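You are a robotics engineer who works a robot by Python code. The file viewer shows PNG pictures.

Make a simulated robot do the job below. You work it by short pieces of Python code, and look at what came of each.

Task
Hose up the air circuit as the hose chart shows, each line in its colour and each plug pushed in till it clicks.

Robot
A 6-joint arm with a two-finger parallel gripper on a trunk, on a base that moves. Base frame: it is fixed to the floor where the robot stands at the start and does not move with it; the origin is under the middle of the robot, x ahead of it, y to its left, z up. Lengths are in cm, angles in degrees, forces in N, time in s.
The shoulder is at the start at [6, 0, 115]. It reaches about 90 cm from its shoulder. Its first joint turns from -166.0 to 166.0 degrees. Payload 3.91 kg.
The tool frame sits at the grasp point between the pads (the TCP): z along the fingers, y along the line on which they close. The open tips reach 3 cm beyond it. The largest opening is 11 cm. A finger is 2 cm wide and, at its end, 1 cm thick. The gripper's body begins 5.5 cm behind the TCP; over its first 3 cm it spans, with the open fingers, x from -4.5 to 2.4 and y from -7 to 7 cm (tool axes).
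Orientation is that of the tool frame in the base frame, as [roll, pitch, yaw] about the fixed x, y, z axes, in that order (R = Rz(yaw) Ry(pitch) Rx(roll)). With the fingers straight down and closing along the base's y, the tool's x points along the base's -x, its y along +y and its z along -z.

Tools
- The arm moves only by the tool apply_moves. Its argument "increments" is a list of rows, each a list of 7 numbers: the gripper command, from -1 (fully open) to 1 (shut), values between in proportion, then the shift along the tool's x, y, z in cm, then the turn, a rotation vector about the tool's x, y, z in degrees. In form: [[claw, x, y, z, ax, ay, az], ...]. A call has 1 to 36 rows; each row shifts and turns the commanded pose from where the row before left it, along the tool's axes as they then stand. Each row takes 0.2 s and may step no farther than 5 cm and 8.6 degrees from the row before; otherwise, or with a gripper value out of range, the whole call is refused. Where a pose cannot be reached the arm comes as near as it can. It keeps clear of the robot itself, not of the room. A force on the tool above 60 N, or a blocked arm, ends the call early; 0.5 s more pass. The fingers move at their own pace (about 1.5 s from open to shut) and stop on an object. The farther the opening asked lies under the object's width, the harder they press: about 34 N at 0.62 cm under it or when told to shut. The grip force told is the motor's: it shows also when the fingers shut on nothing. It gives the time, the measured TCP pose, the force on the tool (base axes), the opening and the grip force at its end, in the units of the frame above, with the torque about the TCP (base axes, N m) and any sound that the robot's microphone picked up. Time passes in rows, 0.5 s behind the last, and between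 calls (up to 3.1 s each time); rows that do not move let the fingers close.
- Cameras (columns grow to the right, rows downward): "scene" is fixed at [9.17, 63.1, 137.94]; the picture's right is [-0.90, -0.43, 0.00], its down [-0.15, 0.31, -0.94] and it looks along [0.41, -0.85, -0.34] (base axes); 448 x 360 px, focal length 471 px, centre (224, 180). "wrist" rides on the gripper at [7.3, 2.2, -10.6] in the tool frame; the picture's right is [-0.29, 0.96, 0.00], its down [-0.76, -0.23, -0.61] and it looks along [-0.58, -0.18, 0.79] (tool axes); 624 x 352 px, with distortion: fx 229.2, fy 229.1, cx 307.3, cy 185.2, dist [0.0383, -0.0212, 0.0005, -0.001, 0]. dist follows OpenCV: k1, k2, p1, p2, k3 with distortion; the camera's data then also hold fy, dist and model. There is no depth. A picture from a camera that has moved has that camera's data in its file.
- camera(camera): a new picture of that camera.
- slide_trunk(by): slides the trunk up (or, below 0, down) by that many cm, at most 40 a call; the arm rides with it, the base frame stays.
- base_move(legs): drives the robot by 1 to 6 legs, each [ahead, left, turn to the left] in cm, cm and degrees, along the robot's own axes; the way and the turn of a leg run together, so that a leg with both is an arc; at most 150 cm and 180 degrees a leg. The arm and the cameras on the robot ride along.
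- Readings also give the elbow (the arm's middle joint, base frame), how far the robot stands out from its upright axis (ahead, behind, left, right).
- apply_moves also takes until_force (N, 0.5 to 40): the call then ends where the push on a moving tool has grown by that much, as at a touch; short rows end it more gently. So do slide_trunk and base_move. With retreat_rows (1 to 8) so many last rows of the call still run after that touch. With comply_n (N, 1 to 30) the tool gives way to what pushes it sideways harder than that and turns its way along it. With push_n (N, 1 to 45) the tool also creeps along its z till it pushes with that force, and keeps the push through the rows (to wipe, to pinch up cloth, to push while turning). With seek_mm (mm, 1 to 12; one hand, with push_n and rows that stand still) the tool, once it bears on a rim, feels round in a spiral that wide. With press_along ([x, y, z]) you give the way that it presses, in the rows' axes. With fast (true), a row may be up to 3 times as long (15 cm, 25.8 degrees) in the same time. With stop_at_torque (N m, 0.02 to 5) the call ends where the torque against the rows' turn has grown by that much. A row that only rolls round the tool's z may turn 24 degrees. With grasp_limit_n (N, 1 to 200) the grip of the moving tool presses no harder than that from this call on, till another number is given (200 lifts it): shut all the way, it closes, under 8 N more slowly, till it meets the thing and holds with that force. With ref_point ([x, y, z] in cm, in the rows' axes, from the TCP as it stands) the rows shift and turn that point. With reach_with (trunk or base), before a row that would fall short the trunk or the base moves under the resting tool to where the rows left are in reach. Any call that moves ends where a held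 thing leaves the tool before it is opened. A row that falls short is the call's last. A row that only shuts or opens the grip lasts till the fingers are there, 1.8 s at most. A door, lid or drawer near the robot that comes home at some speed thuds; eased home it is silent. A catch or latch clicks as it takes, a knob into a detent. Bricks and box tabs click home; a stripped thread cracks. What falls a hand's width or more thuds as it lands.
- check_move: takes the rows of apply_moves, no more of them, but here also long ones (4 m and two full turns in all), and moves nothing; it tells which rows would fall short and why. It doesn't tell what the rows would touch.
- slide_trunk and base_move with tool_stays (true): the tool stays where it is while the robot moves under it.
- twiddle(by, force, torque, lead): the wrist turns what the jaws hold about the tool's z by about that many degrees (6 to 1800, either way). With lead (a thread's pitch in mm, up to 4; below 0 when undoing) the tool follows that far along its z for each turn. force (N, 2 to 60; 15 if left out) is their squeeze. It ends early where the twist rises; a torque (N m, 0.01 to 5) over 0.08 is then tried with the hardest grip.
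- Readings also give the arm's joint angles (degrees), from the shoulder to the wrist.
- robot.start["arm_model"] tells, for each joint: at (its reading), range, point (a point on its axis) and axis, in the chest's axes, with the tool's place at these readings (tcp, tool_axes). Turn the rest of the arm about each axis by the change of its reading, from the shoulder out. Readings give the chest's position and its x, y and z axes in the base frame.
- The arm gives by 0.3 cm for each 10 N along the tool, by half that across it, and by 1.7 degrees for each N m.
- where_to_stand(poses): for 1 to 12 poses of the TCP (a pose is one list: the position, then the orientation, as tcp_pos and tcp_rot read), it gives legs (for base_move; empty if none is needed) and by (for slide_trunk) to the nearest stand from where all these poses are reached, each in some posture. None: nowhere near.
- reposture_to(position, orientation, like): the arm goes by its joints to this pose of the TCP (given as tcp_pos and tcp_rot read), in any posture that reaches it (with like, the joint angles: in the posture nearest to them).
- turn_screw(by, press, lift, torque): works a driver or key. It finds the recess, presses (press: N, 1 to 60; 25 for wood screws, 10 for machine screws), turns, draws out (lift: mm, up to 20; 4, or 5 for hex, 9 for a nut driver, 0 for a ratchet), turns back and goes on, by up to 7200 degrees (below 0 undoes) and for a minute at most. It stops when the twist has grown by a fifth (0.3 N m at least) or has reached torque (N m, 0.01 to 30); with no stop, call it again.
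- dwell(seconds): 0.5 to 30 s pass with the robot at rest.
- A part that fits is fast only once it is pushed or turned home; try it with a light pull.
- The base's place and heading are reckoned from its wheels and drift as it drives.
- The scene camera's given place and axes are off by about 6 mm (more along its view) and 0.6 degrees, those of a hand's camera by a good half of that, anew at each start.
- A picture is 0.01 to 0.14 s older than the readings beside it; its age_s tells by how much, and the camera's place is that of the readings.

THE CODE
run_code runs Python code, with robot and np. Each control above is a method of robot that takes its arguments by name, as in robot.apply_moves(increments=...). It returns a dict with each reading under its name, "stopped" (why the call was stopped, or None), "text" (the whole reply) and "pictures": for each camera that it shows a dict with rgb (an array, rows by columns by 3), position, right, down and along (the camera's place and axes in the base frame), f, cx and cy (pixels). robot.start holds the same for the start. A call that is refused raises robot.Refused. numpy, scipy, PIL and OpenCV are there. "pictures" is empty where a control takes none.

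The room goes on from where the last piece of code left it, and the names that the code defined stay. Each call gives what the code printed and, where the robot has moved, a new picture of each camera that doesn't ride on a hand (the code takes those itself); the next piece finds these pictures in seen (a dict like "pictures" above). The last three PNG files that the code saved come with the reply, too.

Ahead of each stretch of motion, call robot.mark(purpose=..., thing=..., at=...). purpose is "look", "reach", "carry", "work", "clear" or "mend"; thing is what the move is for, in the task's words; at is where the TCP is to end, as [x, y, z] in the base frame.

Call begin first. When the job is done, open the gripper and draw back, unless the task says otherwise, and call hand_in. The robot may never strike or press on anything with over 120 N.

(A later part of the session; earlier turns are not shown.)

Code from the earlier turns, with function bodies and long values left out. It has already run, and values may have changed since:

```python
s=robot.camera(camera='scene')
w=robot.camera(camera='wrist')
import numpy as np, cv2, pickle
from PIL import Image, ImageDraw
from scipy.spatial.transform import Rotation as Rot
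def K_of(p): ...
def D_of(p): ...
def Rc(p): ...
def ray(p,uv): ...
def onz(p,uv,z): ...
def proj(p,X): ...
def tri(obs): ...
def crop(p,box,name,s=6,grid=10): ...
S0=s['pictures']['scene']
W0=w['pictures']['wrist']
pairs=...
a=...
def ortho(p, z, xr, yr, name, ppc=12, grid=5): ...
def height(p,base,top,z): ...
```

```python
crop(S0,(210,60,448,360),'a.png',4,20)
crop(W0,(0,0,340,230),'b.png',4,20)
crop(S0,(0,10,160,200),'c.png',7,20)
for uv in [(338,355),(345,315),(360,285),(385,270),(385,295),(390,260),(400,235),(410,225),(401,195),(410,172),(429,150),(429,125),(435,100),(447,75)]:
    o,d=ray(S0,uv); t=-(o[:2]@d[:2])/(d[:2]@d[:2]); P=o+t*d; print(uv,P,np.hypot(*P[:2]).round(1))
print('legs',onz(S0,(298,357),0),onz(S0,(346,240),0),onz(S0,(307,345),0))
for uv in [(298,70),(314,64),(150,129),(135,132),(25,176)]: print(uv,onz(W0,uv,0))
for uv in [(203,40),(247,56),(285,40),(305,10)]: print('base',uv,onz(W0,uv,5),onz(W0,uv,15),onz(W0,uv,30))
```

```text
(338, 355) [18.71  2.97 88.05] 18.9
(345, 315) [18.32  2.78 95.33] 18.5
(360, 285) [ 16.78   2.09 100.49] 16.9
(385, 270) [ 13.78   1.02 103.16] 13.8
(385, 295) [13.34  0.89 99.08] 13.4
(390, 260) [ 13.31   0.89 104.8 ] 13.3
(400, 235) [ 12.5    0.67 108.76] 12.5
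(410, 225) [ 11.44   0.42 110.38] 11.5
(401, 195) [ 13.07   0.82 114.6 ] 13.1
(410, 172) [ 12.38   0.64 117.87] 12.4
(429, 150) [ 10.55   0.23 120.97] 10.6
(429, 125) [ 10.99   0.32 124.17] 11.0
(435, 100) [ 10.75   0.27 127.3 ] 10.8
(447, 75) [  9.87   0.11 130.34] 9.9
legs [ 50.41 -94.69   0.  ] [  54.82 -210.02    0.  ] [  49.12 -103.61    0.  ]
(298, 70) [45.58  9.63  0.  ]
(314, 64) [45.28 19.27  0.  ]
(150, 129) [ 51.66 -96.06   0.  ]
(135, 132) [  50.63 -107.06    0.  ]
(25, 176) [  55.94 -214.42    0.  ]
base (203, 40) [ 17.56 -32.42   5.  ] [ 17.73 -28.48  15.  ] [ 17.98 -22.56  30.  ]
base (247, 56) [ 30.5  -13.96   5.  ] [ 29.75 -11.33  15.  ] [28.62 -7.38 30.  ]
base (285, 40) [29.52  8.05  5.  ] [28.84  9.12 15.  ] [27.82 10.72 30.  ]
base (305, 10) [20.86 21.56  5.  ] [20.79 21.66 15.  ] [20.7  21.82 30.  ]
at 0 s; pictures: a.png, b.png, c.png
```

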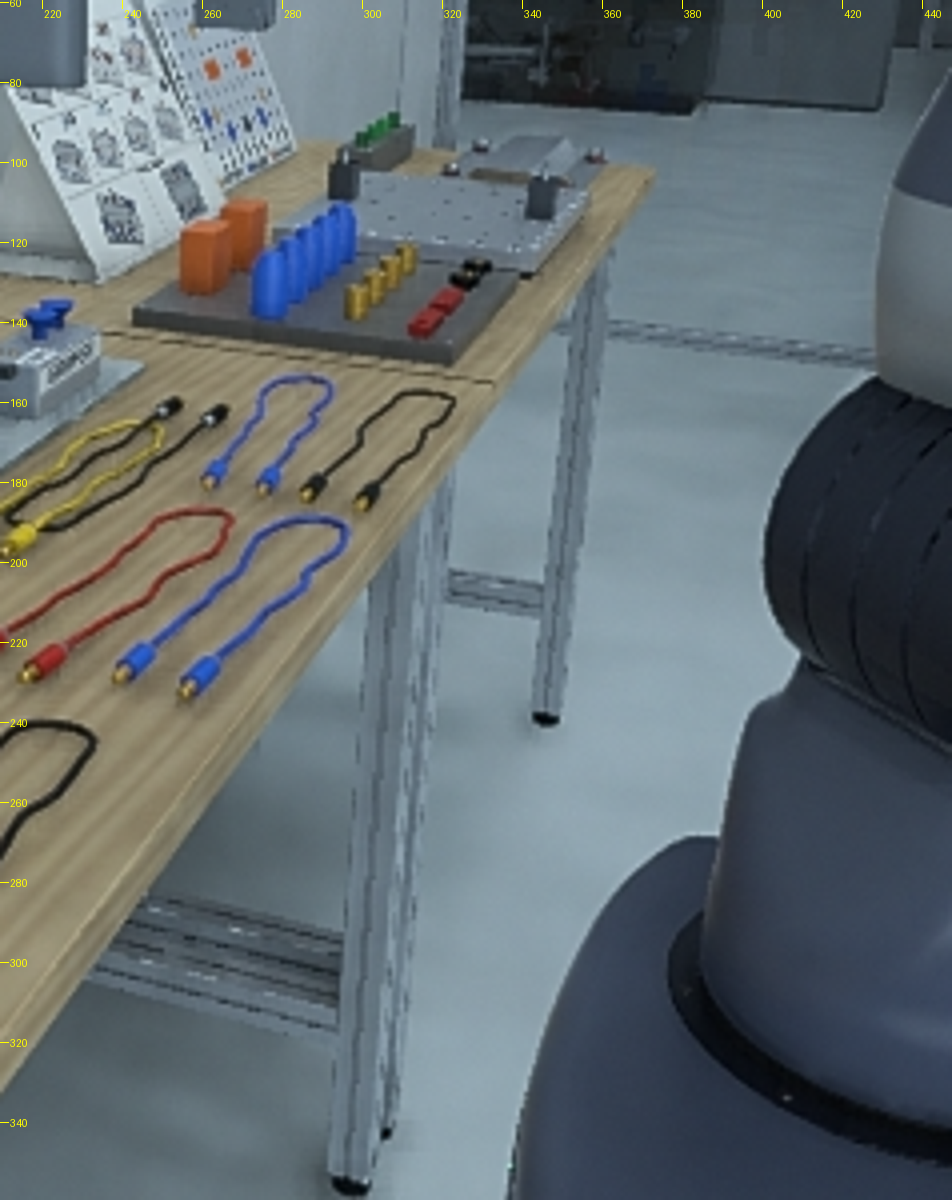

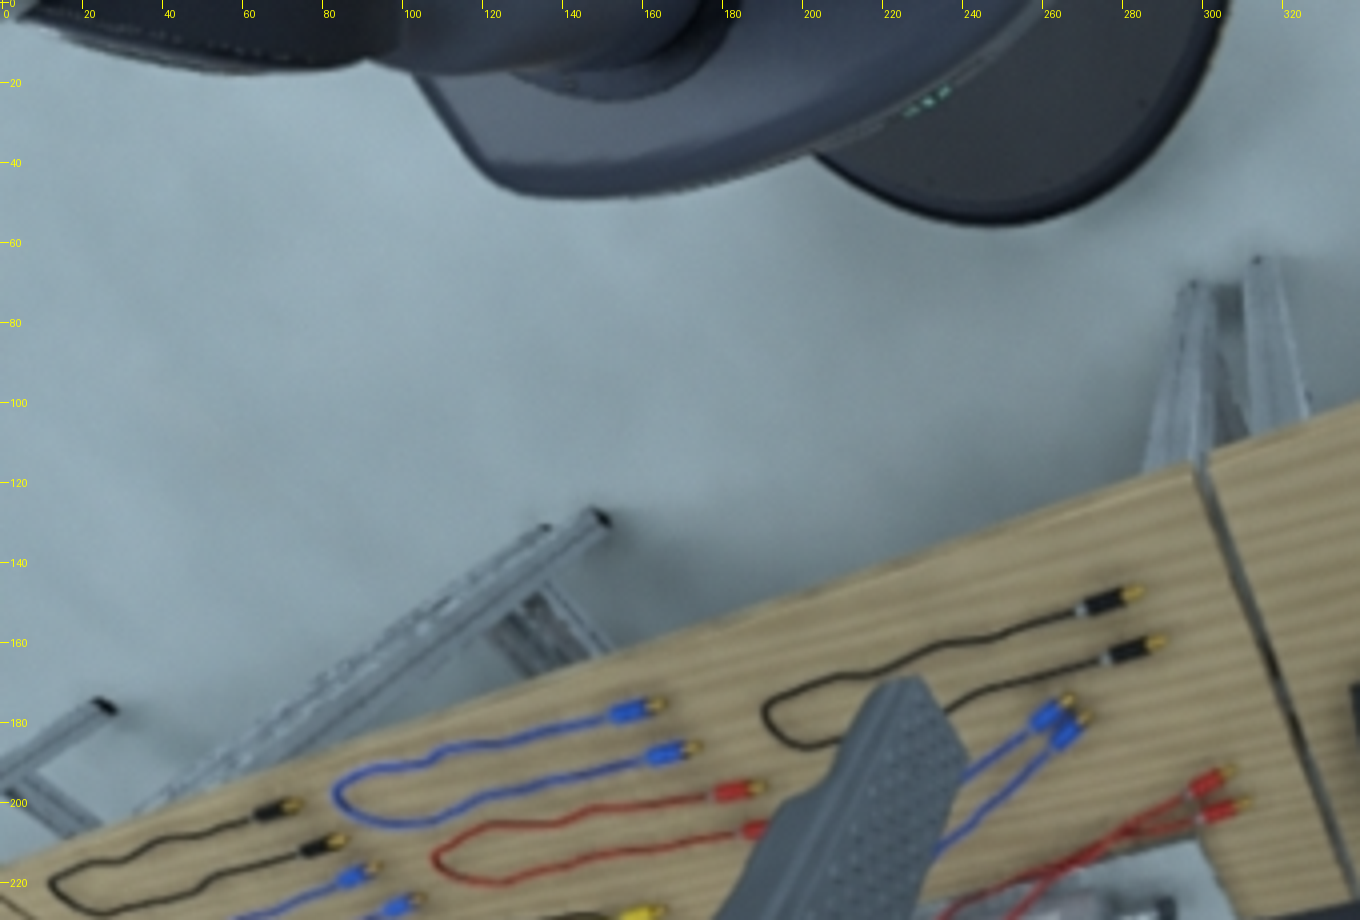

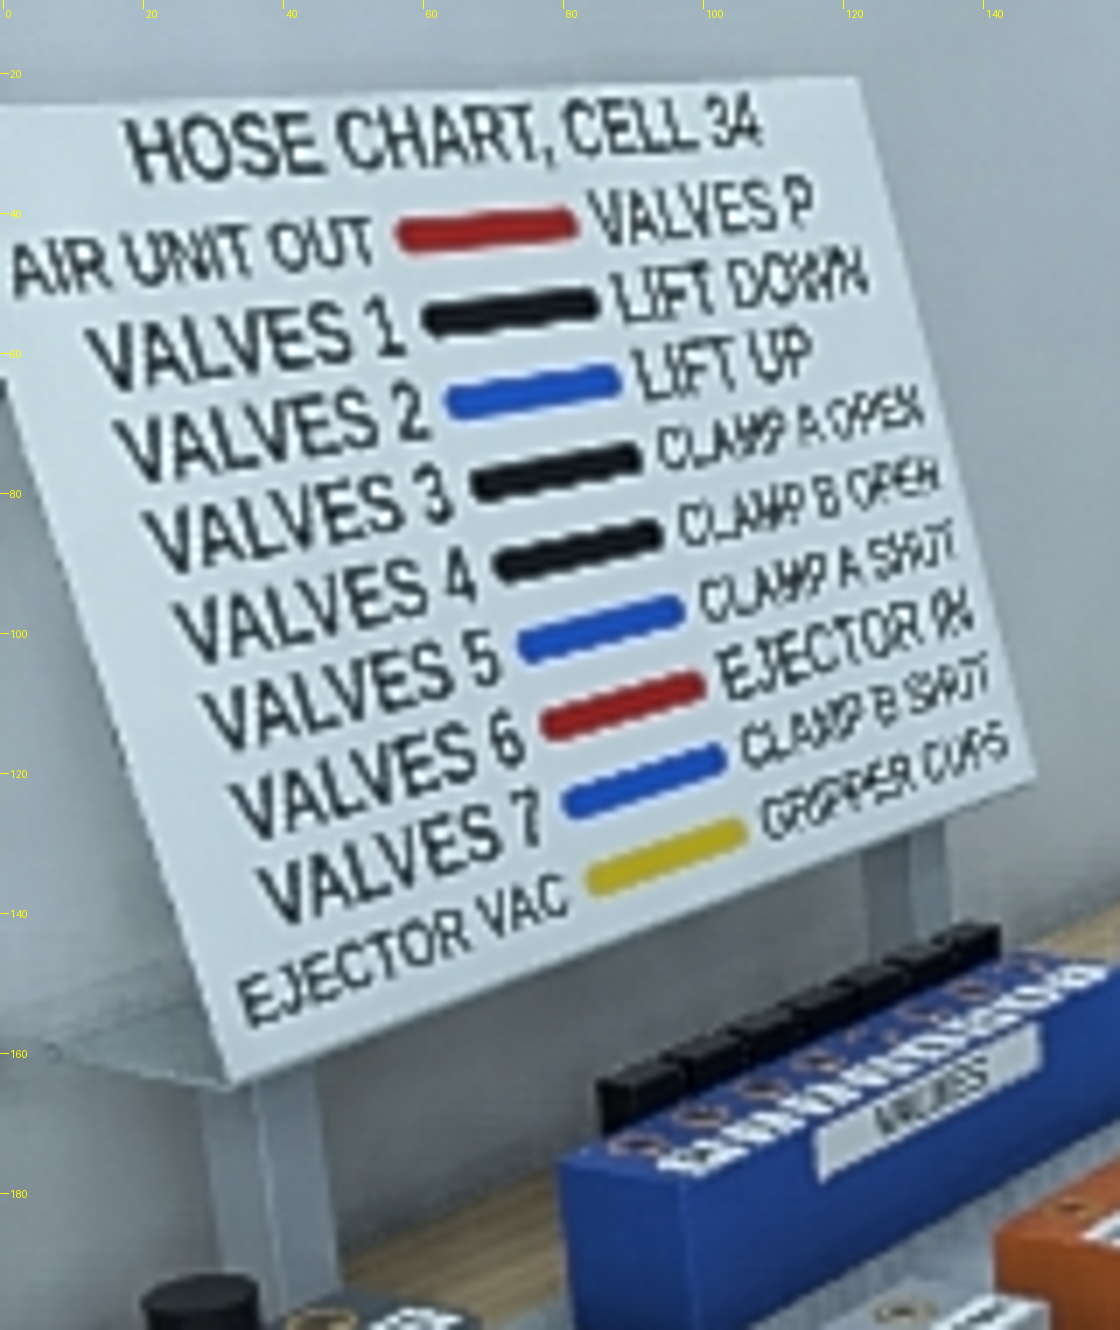

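```python
AM=robot.start['arm_model']
ACT=[0,1,3,4,5,6]
Q0=np.array(AM['at']); RNG=np.array(AM['range']); PT=np.array(AM['point']); AX=np.array(AM['axis'])
AX=np.array([a/np.linalg.norm(a) if np.linalg.norm(a)>0 else a for a in AX])
T0=np.array(AM['tcp']); RT0=np.array(AM['tool_axes']).T
def rodr(a,t):
    K=np.array([[0,-a[2],a[1]],[a[2],0,-a[0]],[-a[1],a[0],0]]); return np.eye(3)+np.sin(t)*K+(1-np.cos(t))*K@K
def fk(q,jac=False):
    R=np.eye(3);t=np.zeros(3);P=[];A=[]
    for i in ACT:
        P.append(R@PT[i]+t);A.append(R@AX[i])
        Ri=rodr(AX[i],np.radians(q[i]-Q0[i])); t=R@(PT[i]-Ri@PT[i])+t; R=R@Ri
    p=R@T0+t; Rt=R@RT0
    if not jac: return p,Rt,np.array(P)
    J=np.array([np.r_[np.cross(a,p-o),a*20] for a,o in zip(A,P)]).T
    return p,Rt,J
def ik(p,R,q,it=40,lim=True):
    q=np.array(q,float)
    for k in range(it):
        pp,RR,J=fk(q,True); e=np.r_[p-pp,20*Rot.from_matrix(R@RR.T).as_rotvec()]
        if np.linalg.norm(e)<0.02: break
        dq=np.linalg.solve(J.T@J+0.3*np.eye(6),J.T@e); m=np.abs(dq).max()
        if m>.4: dq*=.4/m
        q[ACT]+=np.degrees(dq)
        if lim: q=np.clip(q,RNG[:,0],RNG[:,1])
    return q,np.linalg.norm(e)
def sd(a): return np.sin(np.radians(a))
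def cd(a): return np.cos(np.radians(a))
def Rpick(h,th):   # plug points along heading h; tool th below the level, camera on the hose side
    a=np.array([cd(h),sd(h),0]);Z=np.array([0,0,1.])
    z=cd(th)*a-sd(th)*Z; x=-sd(th)*a-cd(th)*Z; return np.stack([x,np.cross(z,x),z],1)
def Rins(psi,th):
    a=np.array([cd(psi),sd(psi),0]);Z=np.array([0,0,1.])
    z=sd(th)*a-cd(th)*Z; x=cd(th)*a+sd(th)*Z; return np.stack([x,np.cross(z,x),z],1)
def allik(p,R,ch):
    out=[]
    for j5 in (-130,-50,0,50,130):
        for j6 in (-50,50):
            d=np.array(p)-ch-20.5*R[:,2]
            q,e=ik(np.array(p)-ch,R,[-np.degrees(np.arctan2(d[1],d[0]-6)),40,0,80,j5,j6,0],80,False)
            q=(q+180)%360-180
            if e<.1 and q[3]>0 and not any(np.abs(q-o).max()<3 for o in out): out.append(q)
    return out
print(fk(Q0)[0])
for cz in (115,105,95):
  ch=np.array([15,-25,cz])
  print('chest',ch)
  for nm,p,R in [('R1',(66,5,90.5),Rpick(90,50)),('K1',(47,4,90.5),Rpick(90,50)),('B2',(46,-33,90.5),Rpick(90,50)),('K2',(46,-68,90.5),Rpick(90,50)),('K3',(66,-78,90.5),Rpick(-90,50)),
     ('V-30',(92,-33,99.5),Rins(-30,50)),('V+30',(92,-33,99.5),Rins(30,50)),('L-30',(77,-25,97),Rins(-30,50)),('L+30',(77,-25,97),Rins(30,50))]:
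    print(nm,[np.round(q[ACT]).astype(int).tolist() for q in allik(p,R,ch)])
```

```text
[27.27 20.79 20.02]
chest [ 15 -25 115]
R1 [[-21, 62, 82, -114, -41, 57], [-21, 61, 82, 66, 41, -123]]
K1 [[-31, 52, 117, -72, -35, 17], [-31, 52, 117, 108, 35, -163]]
B2 [[40, 53, 113, -140, -50, 15], [40, 53, 113, 40, 50, -165]]
K2 [[66, 76, 46, -165, -95, 20], [66, 76, 46, 15, 95, -160]]
K3 [[41, 74, 51, 129, -38, -95], [41, 74, 51, -51, 38, 85]]
V-30 [[0, 63, 61, 113, -25, 85], [0, 63, 61, -67, 25, -95]]
V+30 [[15, 66, 54, -117, -38, -90], [15, 66, 54, 63, 38, 90]]
L-30 [[-11, 52, 94, 76, -31, 135], [-11, 52, 94, -104, 31, -45]]
L+30 [[10, 52, 94, -76, -31, -135], [10, 52, 94, 104, 31, 45]]
chest [ 15 -25 105]
R1 [[-21, 49, 84, -124, -47, 71], [-21, 49, 84, 56, 47, -109]]
K1 [[-31, 33, 119, -97, -34, 47], [-31, 33, 119, 83, 33, -133]]
B2 [[40, 35, 115, -147, -63, 26], [40, 35, 115, 33, 63, -154]]
K2 [[66, 66, 48, -164, -103, 22], [66, 66, 48, 16, 103, -158]]
K3 [[41, 64, 53, 136, -44, -104], [41, 64, 53, -44, 44, 76]]
V-30 [[0, 54, 59, 130, -30, 66], [0, 54, 59, -50, 30, -114]]
V+30 [[15, 57, 53, -127, -43, -77], [15, 57, 53, 53, 43, 103]]
L-30 [[-11, 39, 94, 99, -30, 109], [-11, 39, 94, -81, 30, -71]]
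L+30 [[10, 39, 94, -99, -30, -109], [10, 39, 94, 81, 30, 71]]
chest [ 15 -25  95]
R1 [[-21, 39, 81, -133, -55, 84], [-21, 39, 81, 47, 55, -96]]
K1 [[-31, 16, 115, -123, -41, 79], [-31, 16, 115, 57, 41, -101]]
B2 [[40, 19, 111, -150, -79, 36], [40, 19, 111, 30, 79, -144]]
K2 [[66, 58, 45, -163, -113, 26], [66, 58, 45, 17, 113, -154]]
K3 [[41, 56, 49, 142, -52, -114], [41, 56, 49, -38, 52, 66]]
V-30 [[0, 48, 53, 143, -40, 50], [0, 48, 53, -37, 40, -130]]
V+30 [[15, 51, 46, -136, -52, -64], [15, 51, 46, 44, 52, 116]]
L-30 [[-11, 29, 89, 121, -36, 82], [-11, 29, 89, -59, 36, -98]]
L+30 [[10, 29, 89, -121, -35, -82], [10, 28, 89, 59, 35, 98]]
at 0 s; pictures: none, as the robot has not moved
```

```python
crop(W0,(370,105,490,225),'a.png',8,10)
crop(W0,(160,160,260,270),'b.png',8,10)
def pose(r): return np.array(r['tcp_pos'],float),Rot.from_euler('xyz',r['tcp_rot'],degrees=True).as_matrix()
p0,R0=pose(robot.start)
CT=dict(W0); CT['position']=R0.T@(W0['position']-p0)
for k in ('right','down','along'): CT[k]=R0.T@W0[k]
print({k:CT[k] for k in ('position','right','down','along')})
def ony(p,uv,y):
    o,d=ray(p,uv); return o+d*(y-o[1])/d[1]
for uv in [(393.3,123.5),(395,150),(431,205),(453,200)]: print(uv,ony(CT,uv,5.5))
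for uv in [(230,169),(242,188),(220,249),(183,257)]: print(uv,ony(CT,uv,-5.5))
def fam(p,R,ch): return [np.round(q[ACT]).astype(int).tolist() for q in allik(p,R,ch) if q[5]>0]
for cz in (103,):
  ch=np.array([16,-43,cz]); print('chest',ch)
  th=50
  for nm,p,R in [('R1',(68,5,90.5),Rpick(90,th)),('K1',(47,4,90.5),Rpick(90,th)),('B1',(56,-3,90.5),Rpick(120,th)),('B2',(46,-33,90.5),Rpick(90,th)),('R2',(55,-31,90.5),Rpick(90,th)),('K2',(46,-68,90.5),Rpick(90,th)),('B3',(54,-68,90.5),Rpick(98,th)),('Y',(69,-48,90.5),Rpick(90,th)),('K3',(66,-78,90.5),Rpick(-90,th)),
     ('AIR',(91,-13,98.5),Rins(0,th)),('P',(92,-29,99.5),Rins(-5,th)),('V3',(92,-41,99.5),Rins(-15,th)),('V7',(92,-56,99.5),Rins(-25,th)),('VAC',(93,-76,98.5),Rins(-42,th)),('UP',(77,-9,97),Rins(5,th)),('AO',(77,-42,97),Rins(-15,th)),('CUPS',(78,-72,97),Rins(-42,th))]:
    print(nm,fam(p,R,ch))
```

```text
{'position': array([  7.31,   2.2 , -10.71]), 'right': array([-0.29,  0.96,  0.  ]), 'down': array([-0.76, -0.23, -0.61]), 'along': array([-0.58, -0.18,  0.79])}
(393.3, 123.5) [0.64 5.5  2.36]
(395, 150) [-1.24  5.5   2.42]
(431, 205) [-1.07  5.5  -2.98]
(453, 200) [ 0.78  5.5  -4.65]
(230, 169) [ 0.39 -5.5   2.63]
(242, 188) [-1.4  -5.5   2.68]
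(220, 249) [-1.45 -5.5  -2.72]
(183, 257) [ 0.59 -5.5  -4.59]
chest [ 16 -43 103]
R1 [[-37, 59, 59, 46, 45, -81]]
K1 [[-54, 40, 96, 69, 24, -96]]
B1 [[-35, 48, 80, 49, 59, -114]]
B2 [[7, 24, 130, 57, 50, -144]]
R2 [[2, 32, 114, 55, 52, -134]]
K2 [[58, 43, 90, 20, 82, -157]]
B3 [[48, 50, 77, 21, 88, -154]]
Y [[21, 49, 78, 39, 73, -130]]
K3 [[26, 48, 81, -54, 45, 102]]
AIR [[-29, 59, 47, -41, 35, -124]]
P [[-16, 51, 61, -40, 25, -129]]
V3 [[-6, 49, 65, -43, 24, -125]]
V7 [[6, 51, 62, -38, 23, -132]]
VAC [[21, 64, 39, -31, 33, -140]]
UP [[-40, 46, 76, -64, 29, -95]]
AO [[-7, 33, 99, -91, 17, -74]]
CUPS [[23, 42, 83, -67, 16, -101]]
at 0 s; pictures: a.png, b.png
```

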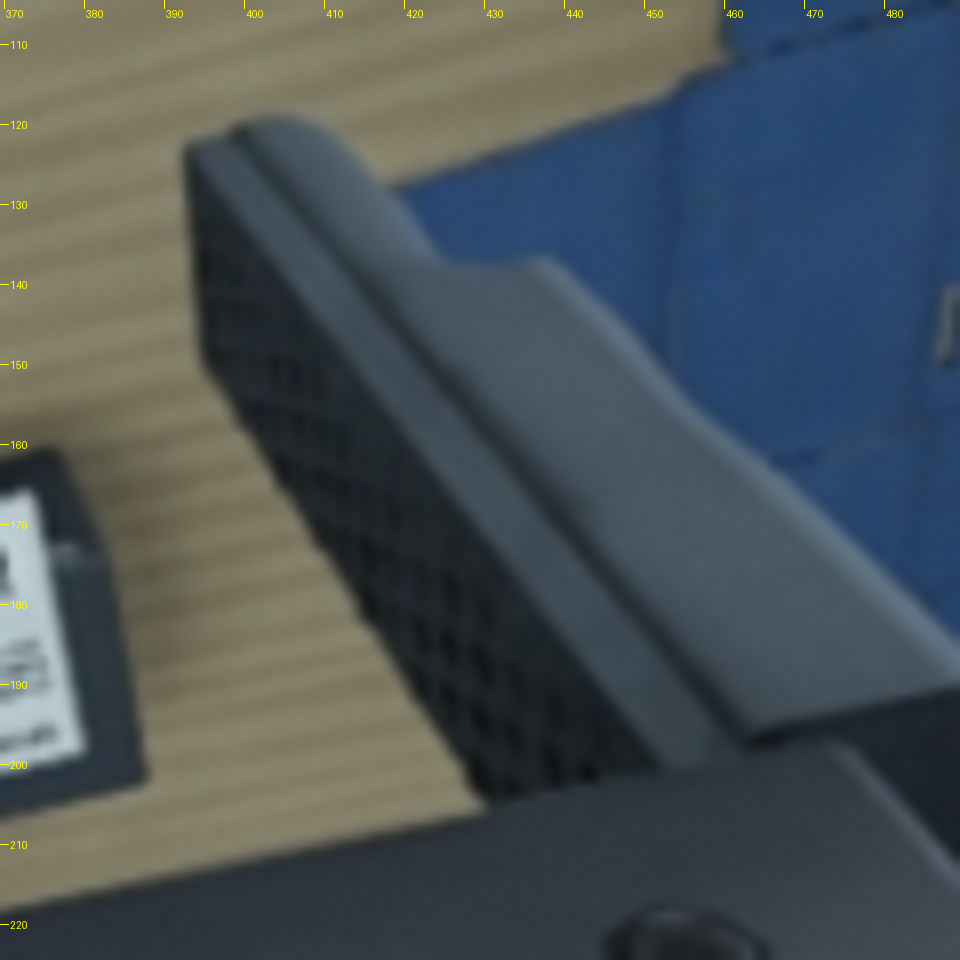

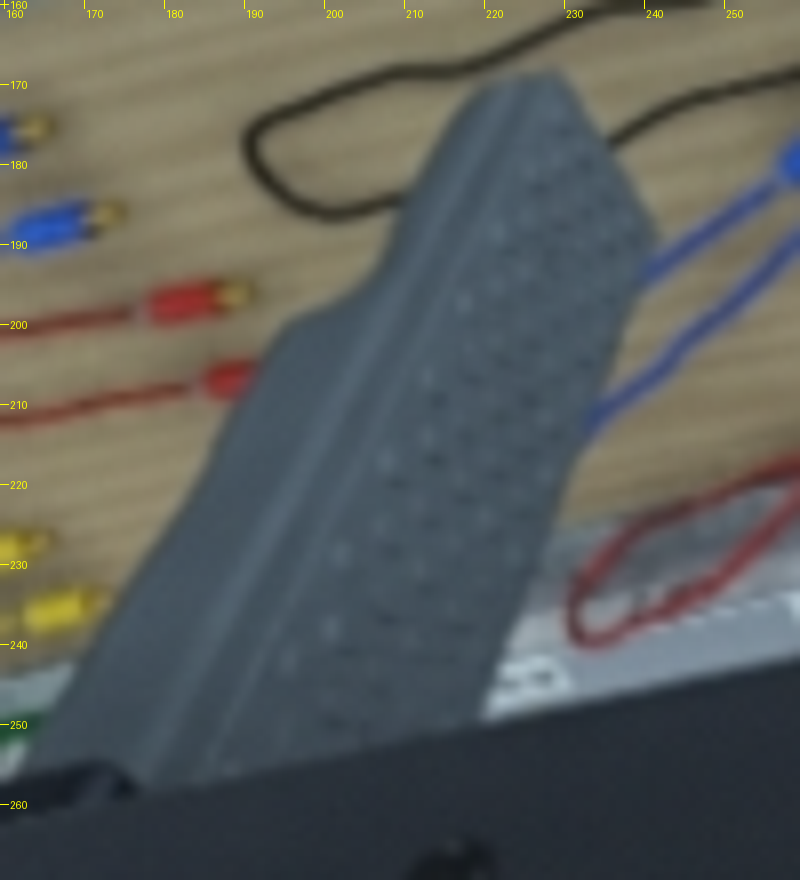

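```python
PICS=[]
def snap(tag=''):
    r=robot.camera(camera='wrist'); p=dict(r['pictures']['wrist']); p['tcp'],p['R']=pose(LAST); p['tag']=tag; p['w']=LAST['gripper_width']; PICS.append(p); return p
W0['tcp'],W0['R']=p0,R0; W0['tag']='start'; W0['w']=11; PICS.append(W0)
robot.mark(purpose='reach',thing='red hose',at=[43,-22,123])
LAST=robot.base_move(legs=[[15.7,-43,0]]); print(LAST['text'])
W1=snap('base')
LAST=robot.slide_trunk(by=-12); print(LAST['text'])
W2=snap('trunk')
def show(p,name,s=3):
    im=Image.fromarray(p['rgb']); im.resize((im.width*s,im.height*s),Image.BICUBIC).save(name)
show(W1,'a.png');show(W2,'b.png')
```

```text
clock: 2.9
tcp_pos: [43.07, -23.54, 135.04]
tcp_rot: [-179.9, 0.0, 178.9]
wrist_force: [-0.9, -0.2, 0.5]
torque: [-0.02, 0.05, -0.05]
gripper_width: 10.99
gripper_force: 0.1
joint angles: [-44.5, -1.0, 0.0, 78.8, 0.0, 102.2, 44.4]
elbow: [18.88, -46.65, 151.4]
trunk travel left (down, up): [-59.0, 0.0]
robot x, y, heading: [15.63, -43.81, -1.2]
stands out: [32.7, 29.6, 29.6, 29.6]
chest position: [15.27, -44.05, 115.05]
chest axes: [[0.9998, -0.0182, 0.0001], [0.0182, 0.9998, -0.0009], [-0.0001, 0.0009, 1.0]]
clock: 4.9
tcp_pos: [43.07, -23.55, 123.14]
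tcp_rot: [-179.9, 0.0, 178.9]
wrist_force: [0.4, -0.1, -0.8]
torque: [0.0, -0.02, 0.01]
gripper_width: 10.99
gripper_force: 0.1
joint angles: [-44.6, -1.0, 0.0, 78.7, -0.1, 102.3, 44.5]
elbow: [19.0, -46.43, 139.66]
trunk travel left (down, up): [-47.0, 12.0]
robot x, y, heading: [15.63, -43.8, -1.2]
stands out: [32.7, 29.6, 29.6, 29.6]
chest position: [15.47, -44.0, 102.94]
chest axes: [[0.9998, -0.0182, 0.0], [0.0182, 0.9998, -0.0007], [0.0, 0.0007, 1.0]]
at 5 s; pictures: scene, a.png, b.png
```

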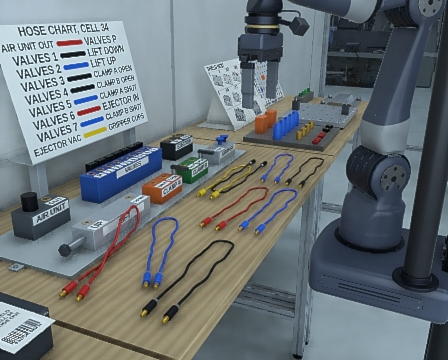

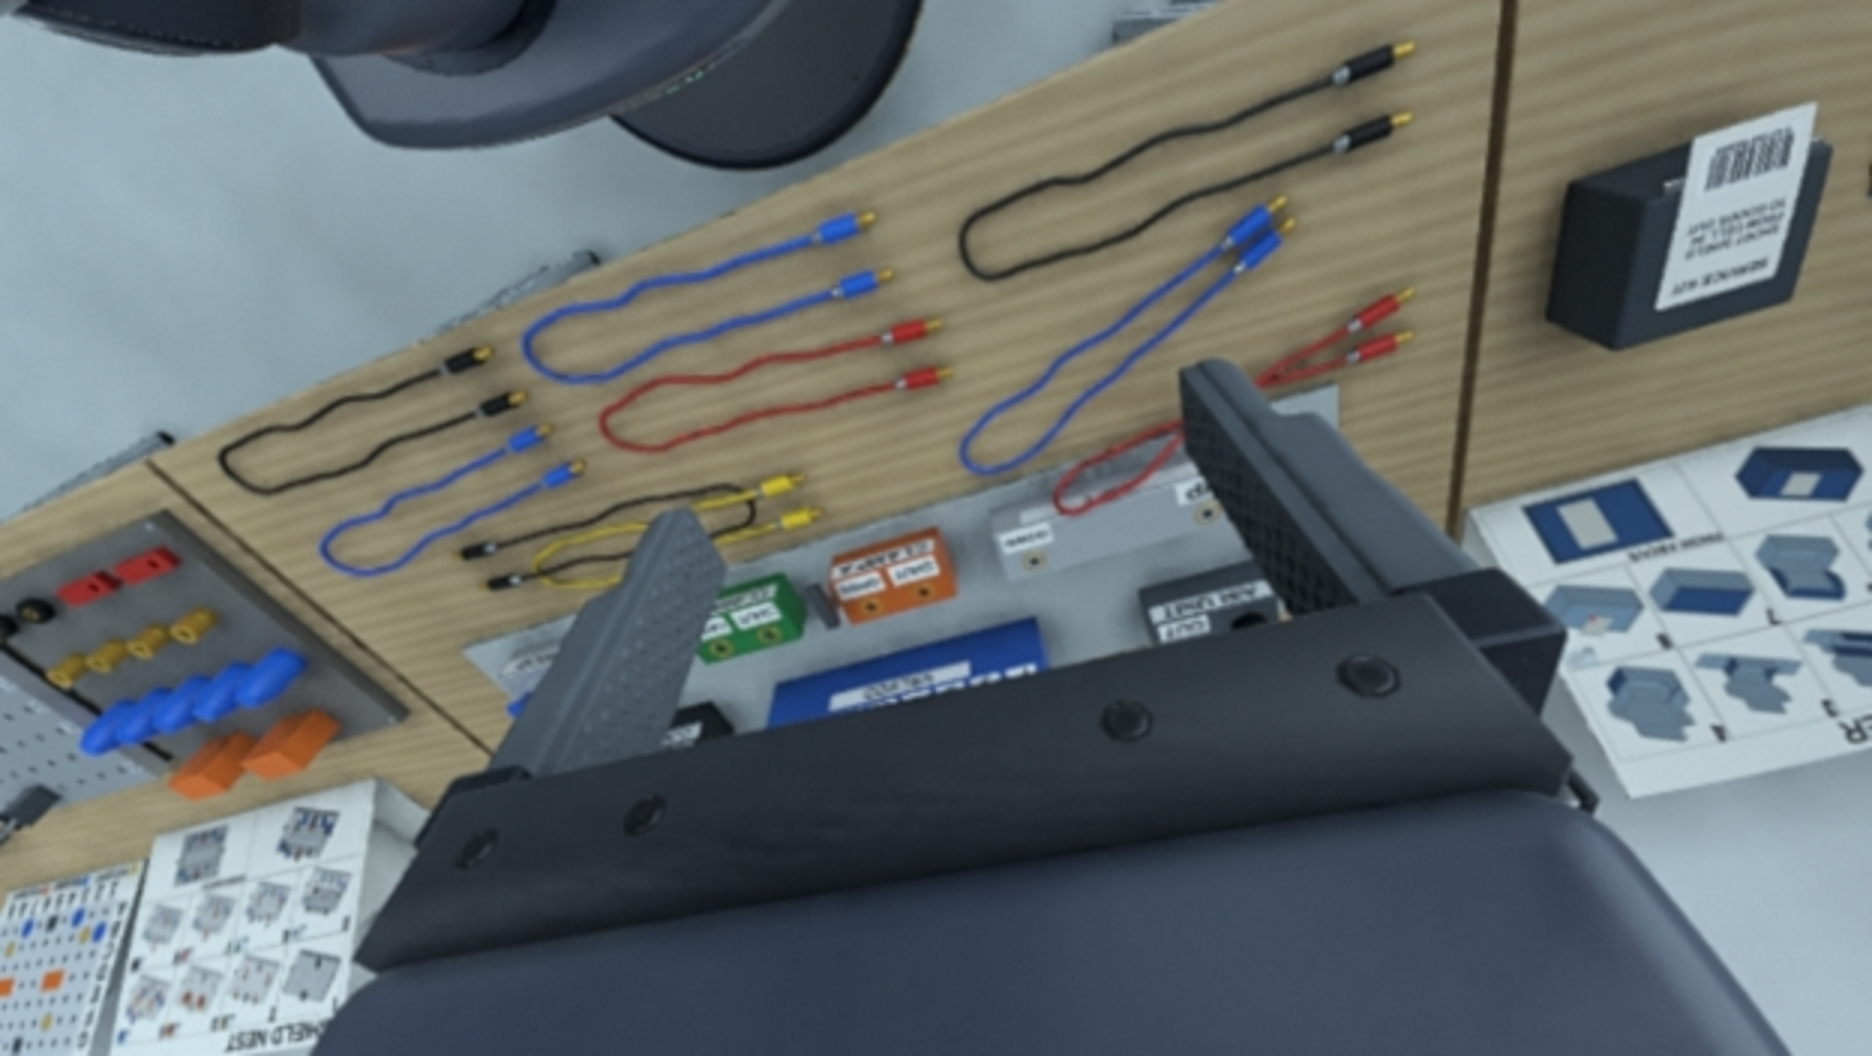

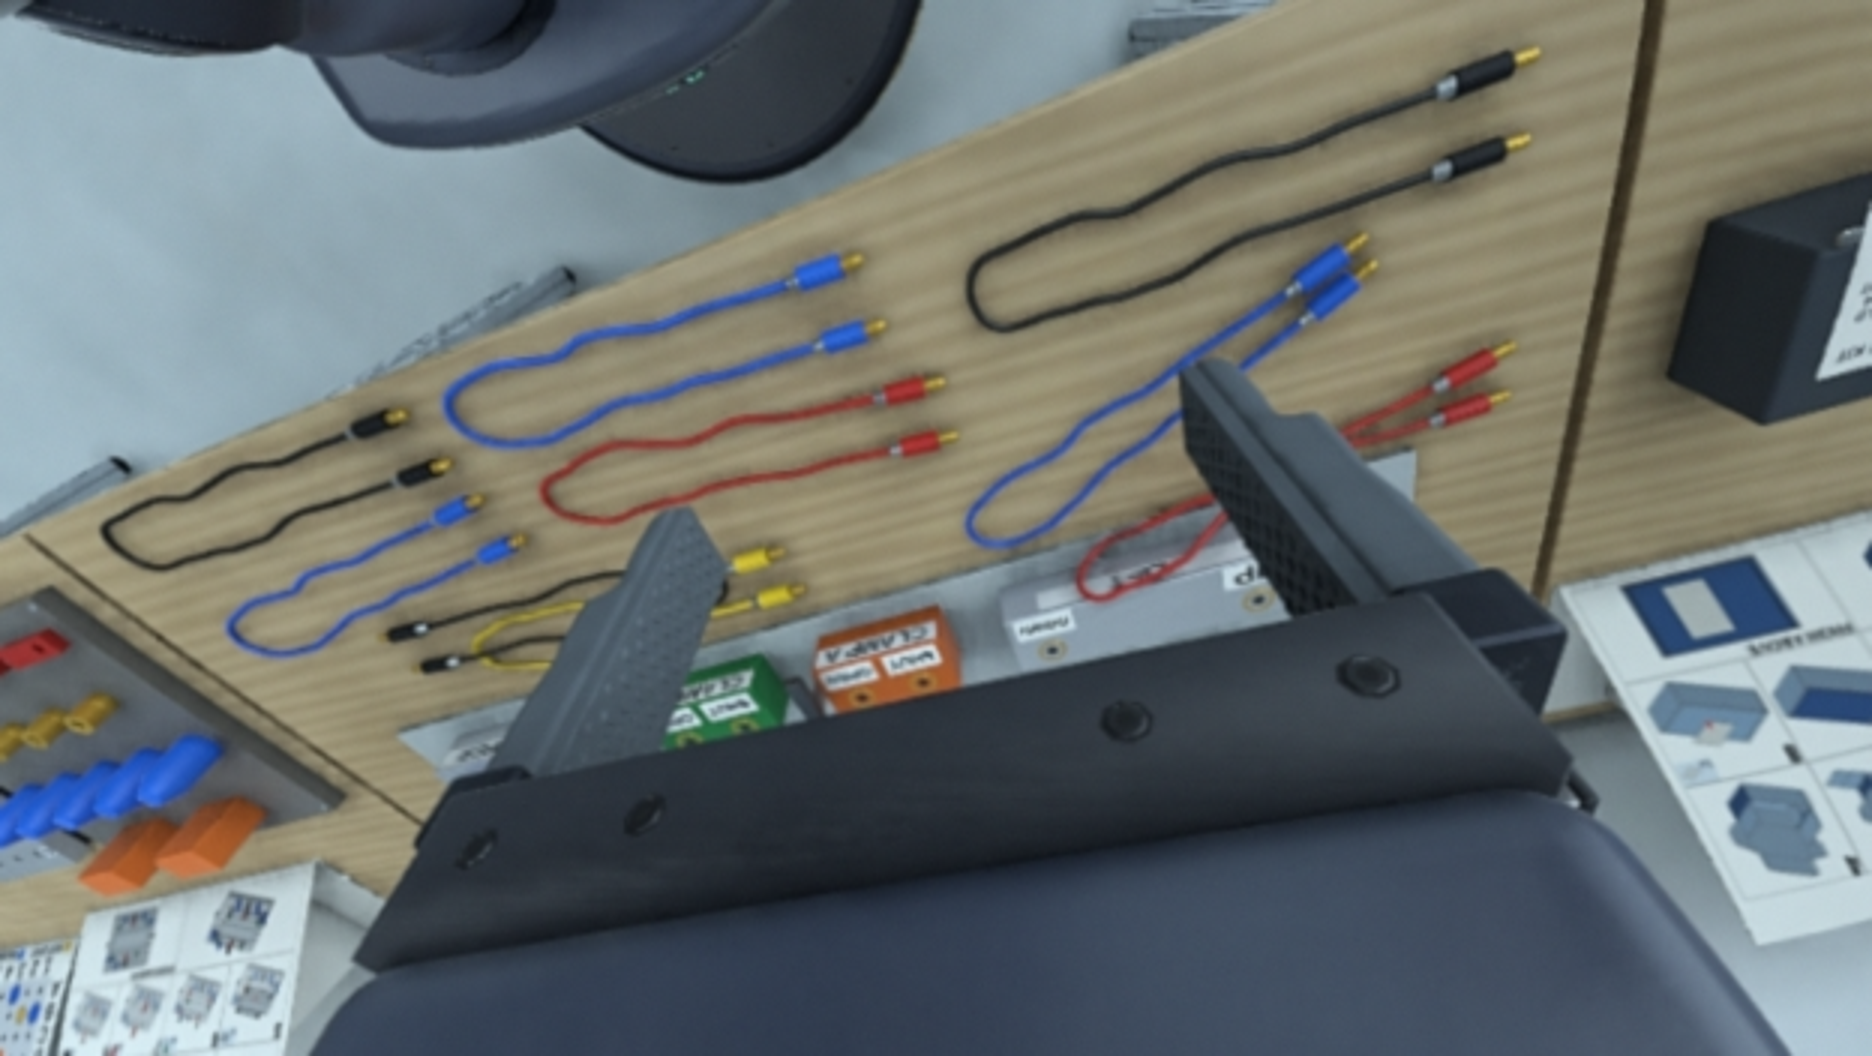

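```python
S1=seen['scene']
crop(S1,(215,0,335,125),'a.png',9,10)
ortho(W2,88.6,(38,92),(-100,20),'b.png',ppc=14)
p,R=pose(LAST)
print(proj(S1,[p+R@np.array(v) for v in [(0,0,0),(0,5.5,3),(0,-5.5,3),(7.3,2.2,-10.6),(0,0,-20.5)]]))
crop(W2,(400,0,530,160),'c.png',8,10)
```

```text
[[259.35  87.69]
 [247.64 107.97]
 [269.23  98.38]
 [294.09  32.39]
 [262.21 -26.44]]
at 5 s; pictures: a.png, b.png, c.png
```

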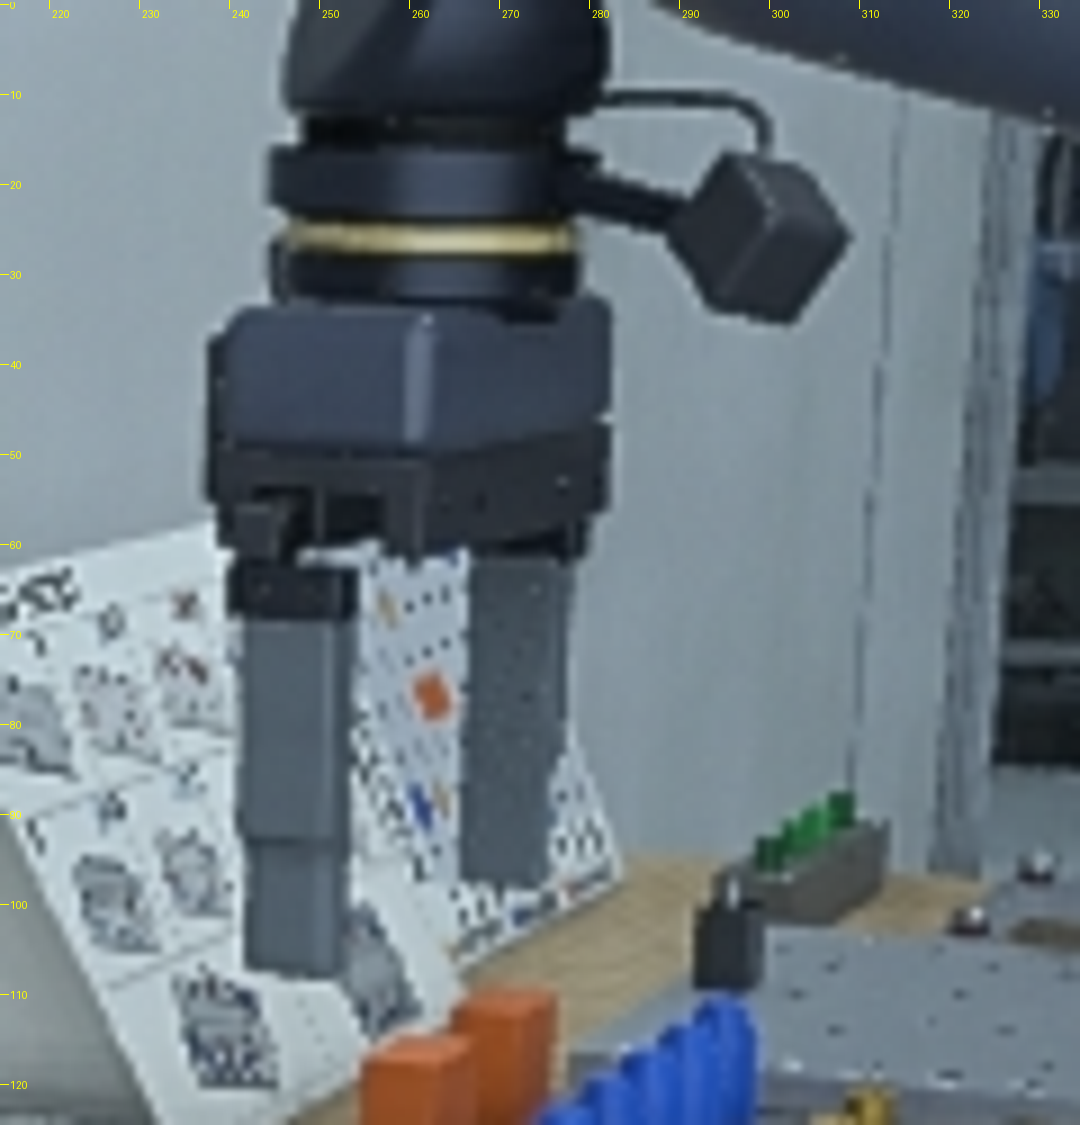

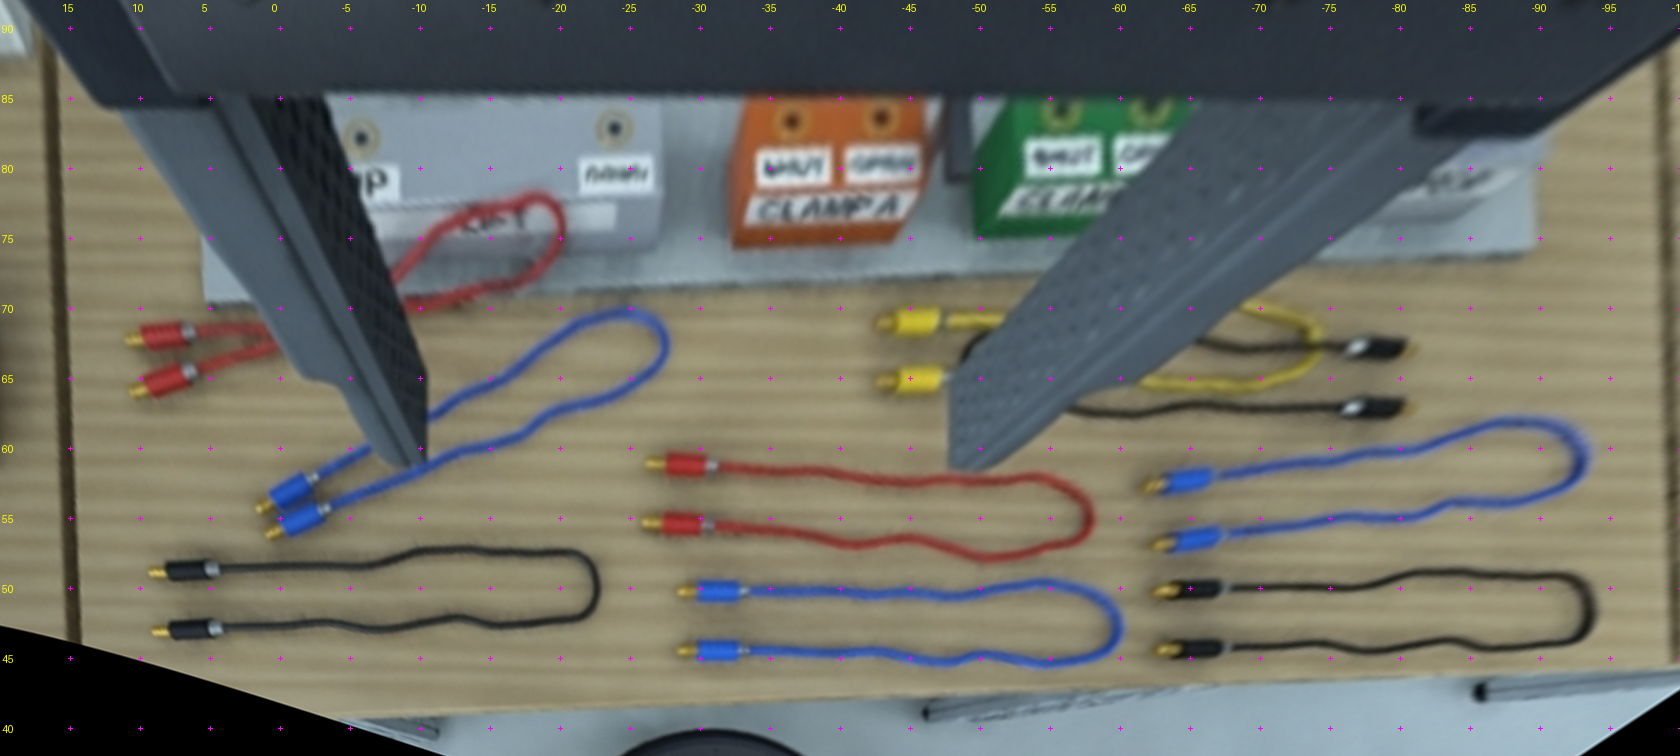

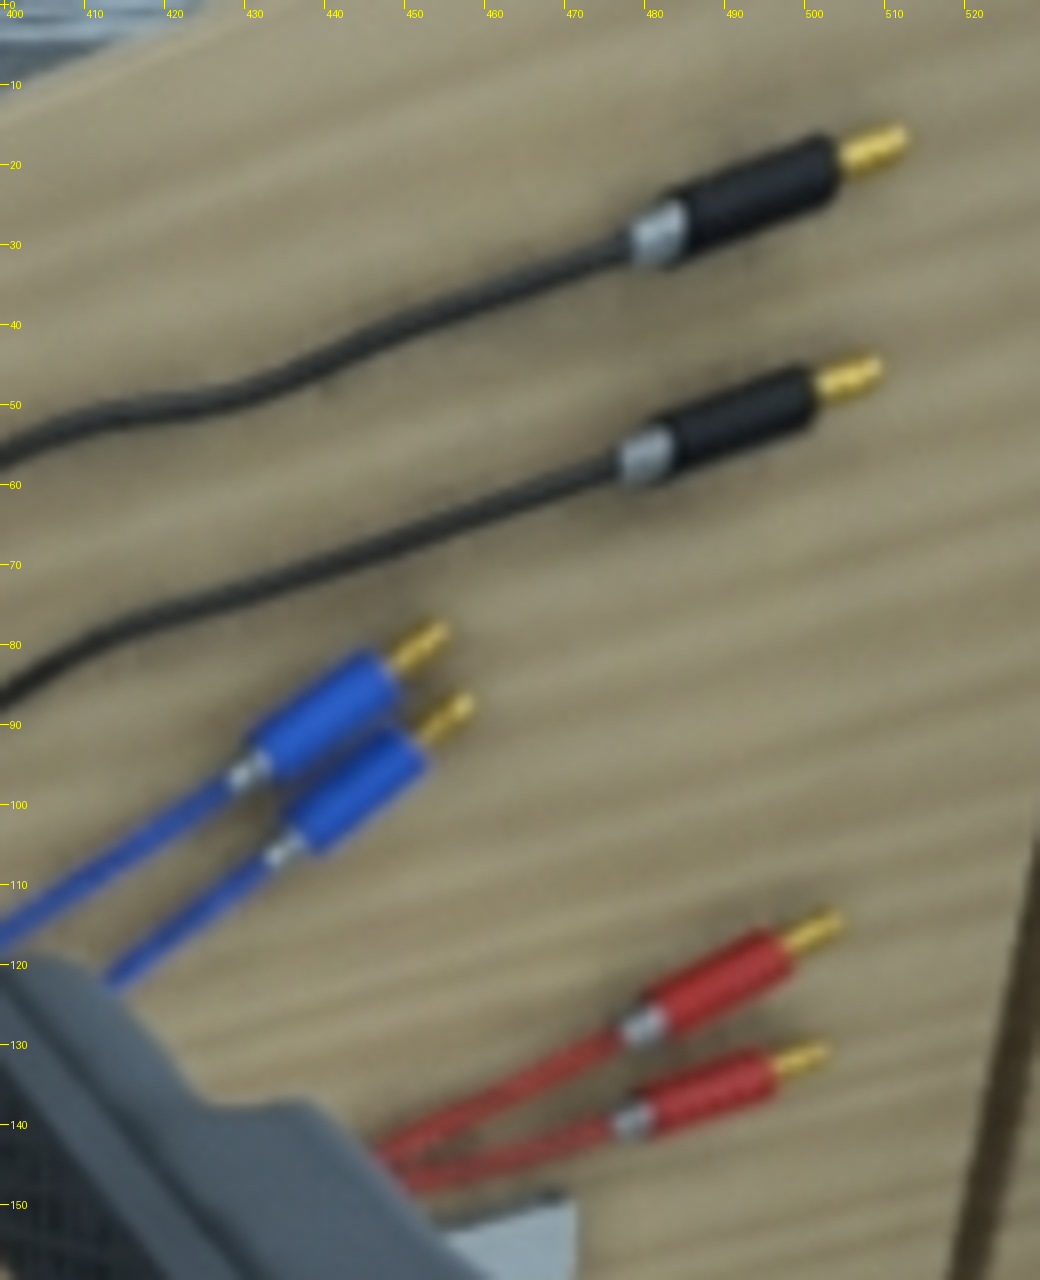

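```python
from scipy.interpolate import PchipInterpolator
from scipy.ndimage import gaussian_filter1d
Zv=np.array([0,0,1.])
def hv(h): return np.array([cd(h),sd(h),0])
def Rhb(h,b):
    a=hv(h); z=sd(b)*a-cd(b)*Zv; x=-cd(b)*a-sd(b)*Zv; return np.stack([x,np.cross(z,x),z],1)
def hb_of(R):
    h=np.degrees(np.arctan2(R[1,1],R[0,1]))-90; h=(h+130)%360-130
    a=hv(h); return h,np.degrees(np.arctan2(R[:,2]@a,-R[2,2]))
def claw(w): return float(np.clip(1-2*w/11,-1,1))
def state(r=None):
    p,R=pose(r or LAST); return np.r_[p,hb_of(R),WCMD]
WCMD=11.
def plan(wps,v=4.0,w=7.5,rnd=3.0,ease=True):
    # waypoints: x,y,z,h,b,opening ; corners are rounded
    W=np.array([state()]+[list(x) for x in wps],float)
    d=[max(np.linalg.norm(b[:3]-a[:3]),np.hypot(*(b[3:5]-a[3:5]))*v/w,1e-3) for a,b in zip(W[:-1],W[1:])]
    s=np.r_[0,np.cumsum(d)]; n=max(int(s[-1]/0.05),20); t=np.linspace(0,s[-1],n)
    D=np.stack([np.interp(t,s,W[:,i]) for i in range(6)],1)
    if len(W)>2:
        sg=min(rnd,min(d)*0.6)/(s[-1]/n); m=min(int(4*sg)+1,n-1)
        E=np.r_[2*D[0]-D[m:0:-1],D,2*D[-1]-D[-2:-m-2:-1]]; D=gaussian_filter1d(E,sg,axis=0,truncate=3.9)[m:-m]
    c=np.maximum(np.linalg.norm(np.diff(D[:,:3],axis=0),axis=1)/v,np.linalg.norm(np.diff(D[:,3:5],axis=0),axis=1)/w)
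    c=np.r_[0,np.cumsum(c+1e-9)]; N=max(int(np.ceil(c[-1]+(0.9 if ease else 0))),1)
    st=np.ones(N)
    if ease and N>2: st[0]=st[-1]=.55
    u=np.cumsum(st)/st.sum()*c[-1]
    out=np.stack([np.interp(u,c,D[:,i]) for i in range(6)],1); out[-1]=W[-1]
    return out
def rows_of(P,start=None):
    p,R=start or pose(LAST); rows=[]
    for s_ in P:
        R2=Rhb(s_[3],s_[4]); rows.append([claw(s_[5])]+list(R.T@(s_[:3]-p))+list(np.degrees(Rot.from_matrix(R.T@R2).as_rotvec()))); p,R=s_[:3],R2
    return [[float(x) for x in r] for r in rows]
def chest(): return np.array(LAST['chest position']),np.array(LAST['chest axes']).T
def track(P,q=None,pr=True):
    c,Cr=chest(); q=np.array(LAST['joint angles'] if q is None else q,float); Q=[q];E=[]
    for s_ in P:
        q,e=ik(Cr.T@(s_[:3]-c),Cr.T@Rhb(s_[3],s_[4]),q); Q.append(q);E.append(e)
    Q=np.array(Q)[:,ACT]
    if pr: print('rows',len(P),'err %.2f'%max(E),'min',Q.min(0).round(),'max',Q.max(0).round(),'step',np.abs(np.diff(Q,axis=0)).max(0).round(),'end',Q[-1].round())
    return max(E),q
def brief(r):
    t=[l for l in r['text'].split('\n') if not l.startswith(('elbow','trunk travel','robot x','stands out','chest','tcp_rot'))]
    print(' | '.join(t),'| hb',np.round(hb_of(pose(r)[1]),1),'| stopped:',r['stopped'])
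def run(P,pr=True,**kw):
    global LAST,WCMD
    LAST=robot.apply_moves(increments=rows_of(P),**kw); WCMD=float(P[-1][5])
    if pr: brief(LAST)
    return LAST
def go(wps,v=4.0,w=7.5,rnd=3.0,ease=True,**kw):
    P=plan(wps,v,w,rnd,ease); e,_=track(P,pr=False)
    if e>0.3: track(P); raise Exception('model says out of reach')
    return run(P,**kw)
TH=50.; BP=90-TH; BI=-TH
for W in (W1,W2): print(W['R'].T@(W['position']-W['tcp']))
g=np.array([65.0,7.8,88.7]); Rg=Rhb(105,BP)
pre=g-Rg[:,2]*(2.6+7)
P=plan([[*pre,105,BP,2.8]]); track(P); print(pre)
print(robot.check_move(increments=rows_of(P))['text'])
robot.mark(purpose='reach',thing='red hose plug',at=[float(x) for x in g-Rg[:,2]*2.6])
k=len(P)*3//5
run(P[:k]); W3=snap('way1'); run(P[k:]); W4=snap('pre R1a')
show(W3,'a.png');show(W4,'b.png')
```

```text
[  7.36   2.06 -10.61]
[  7.21   2.09 -10.59]
rows 17 err 0.00 min [-47.  -1.  54.  -4.  48. -89.] max [-36.  56.  85.  43. 102.  44.] step [ 1.  6.  7.  6.  6. 12.] end [-36.  56.  54.  43.  62. -89.]
[66.6   1.84 96.05]
every row is in reach
clock: 8.1 | tcp_pos: [56.92, -8.47, 106.86] | wrist_force: [-0.1, 0.0, 0.0] | torque: [0.02, -0.01, 0.03] | gripper_width: 6.12 | gripper_force: 0.1 | joint angles: [-42.9, 21.9, 0.0, 83.9, 10.0, 52.1, -24.7] | joints allow a turn about the tool's z of: [190.0, -140.0] | hb [62.  23.8] | stopped: None
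clock: 9.9 | tcp_pos: [66.76, 1.8, 96.31] | wrist_force: [-0.7, -0.8, -0.7] | torque: [0.0, -0.02, 0.01] | gripper_width: 2.81 | gripper_force: 0.1 | joint angles: [-35.3, 55.2, 0.0, 54.3, 42.9, 63.2, -88.4] | joints allow a turn about the tool's z of: [260.0, -80.0] | hb [105.1  39.9] | stopped: None
at 10 s; pictures: scene, a.png, b.png
```

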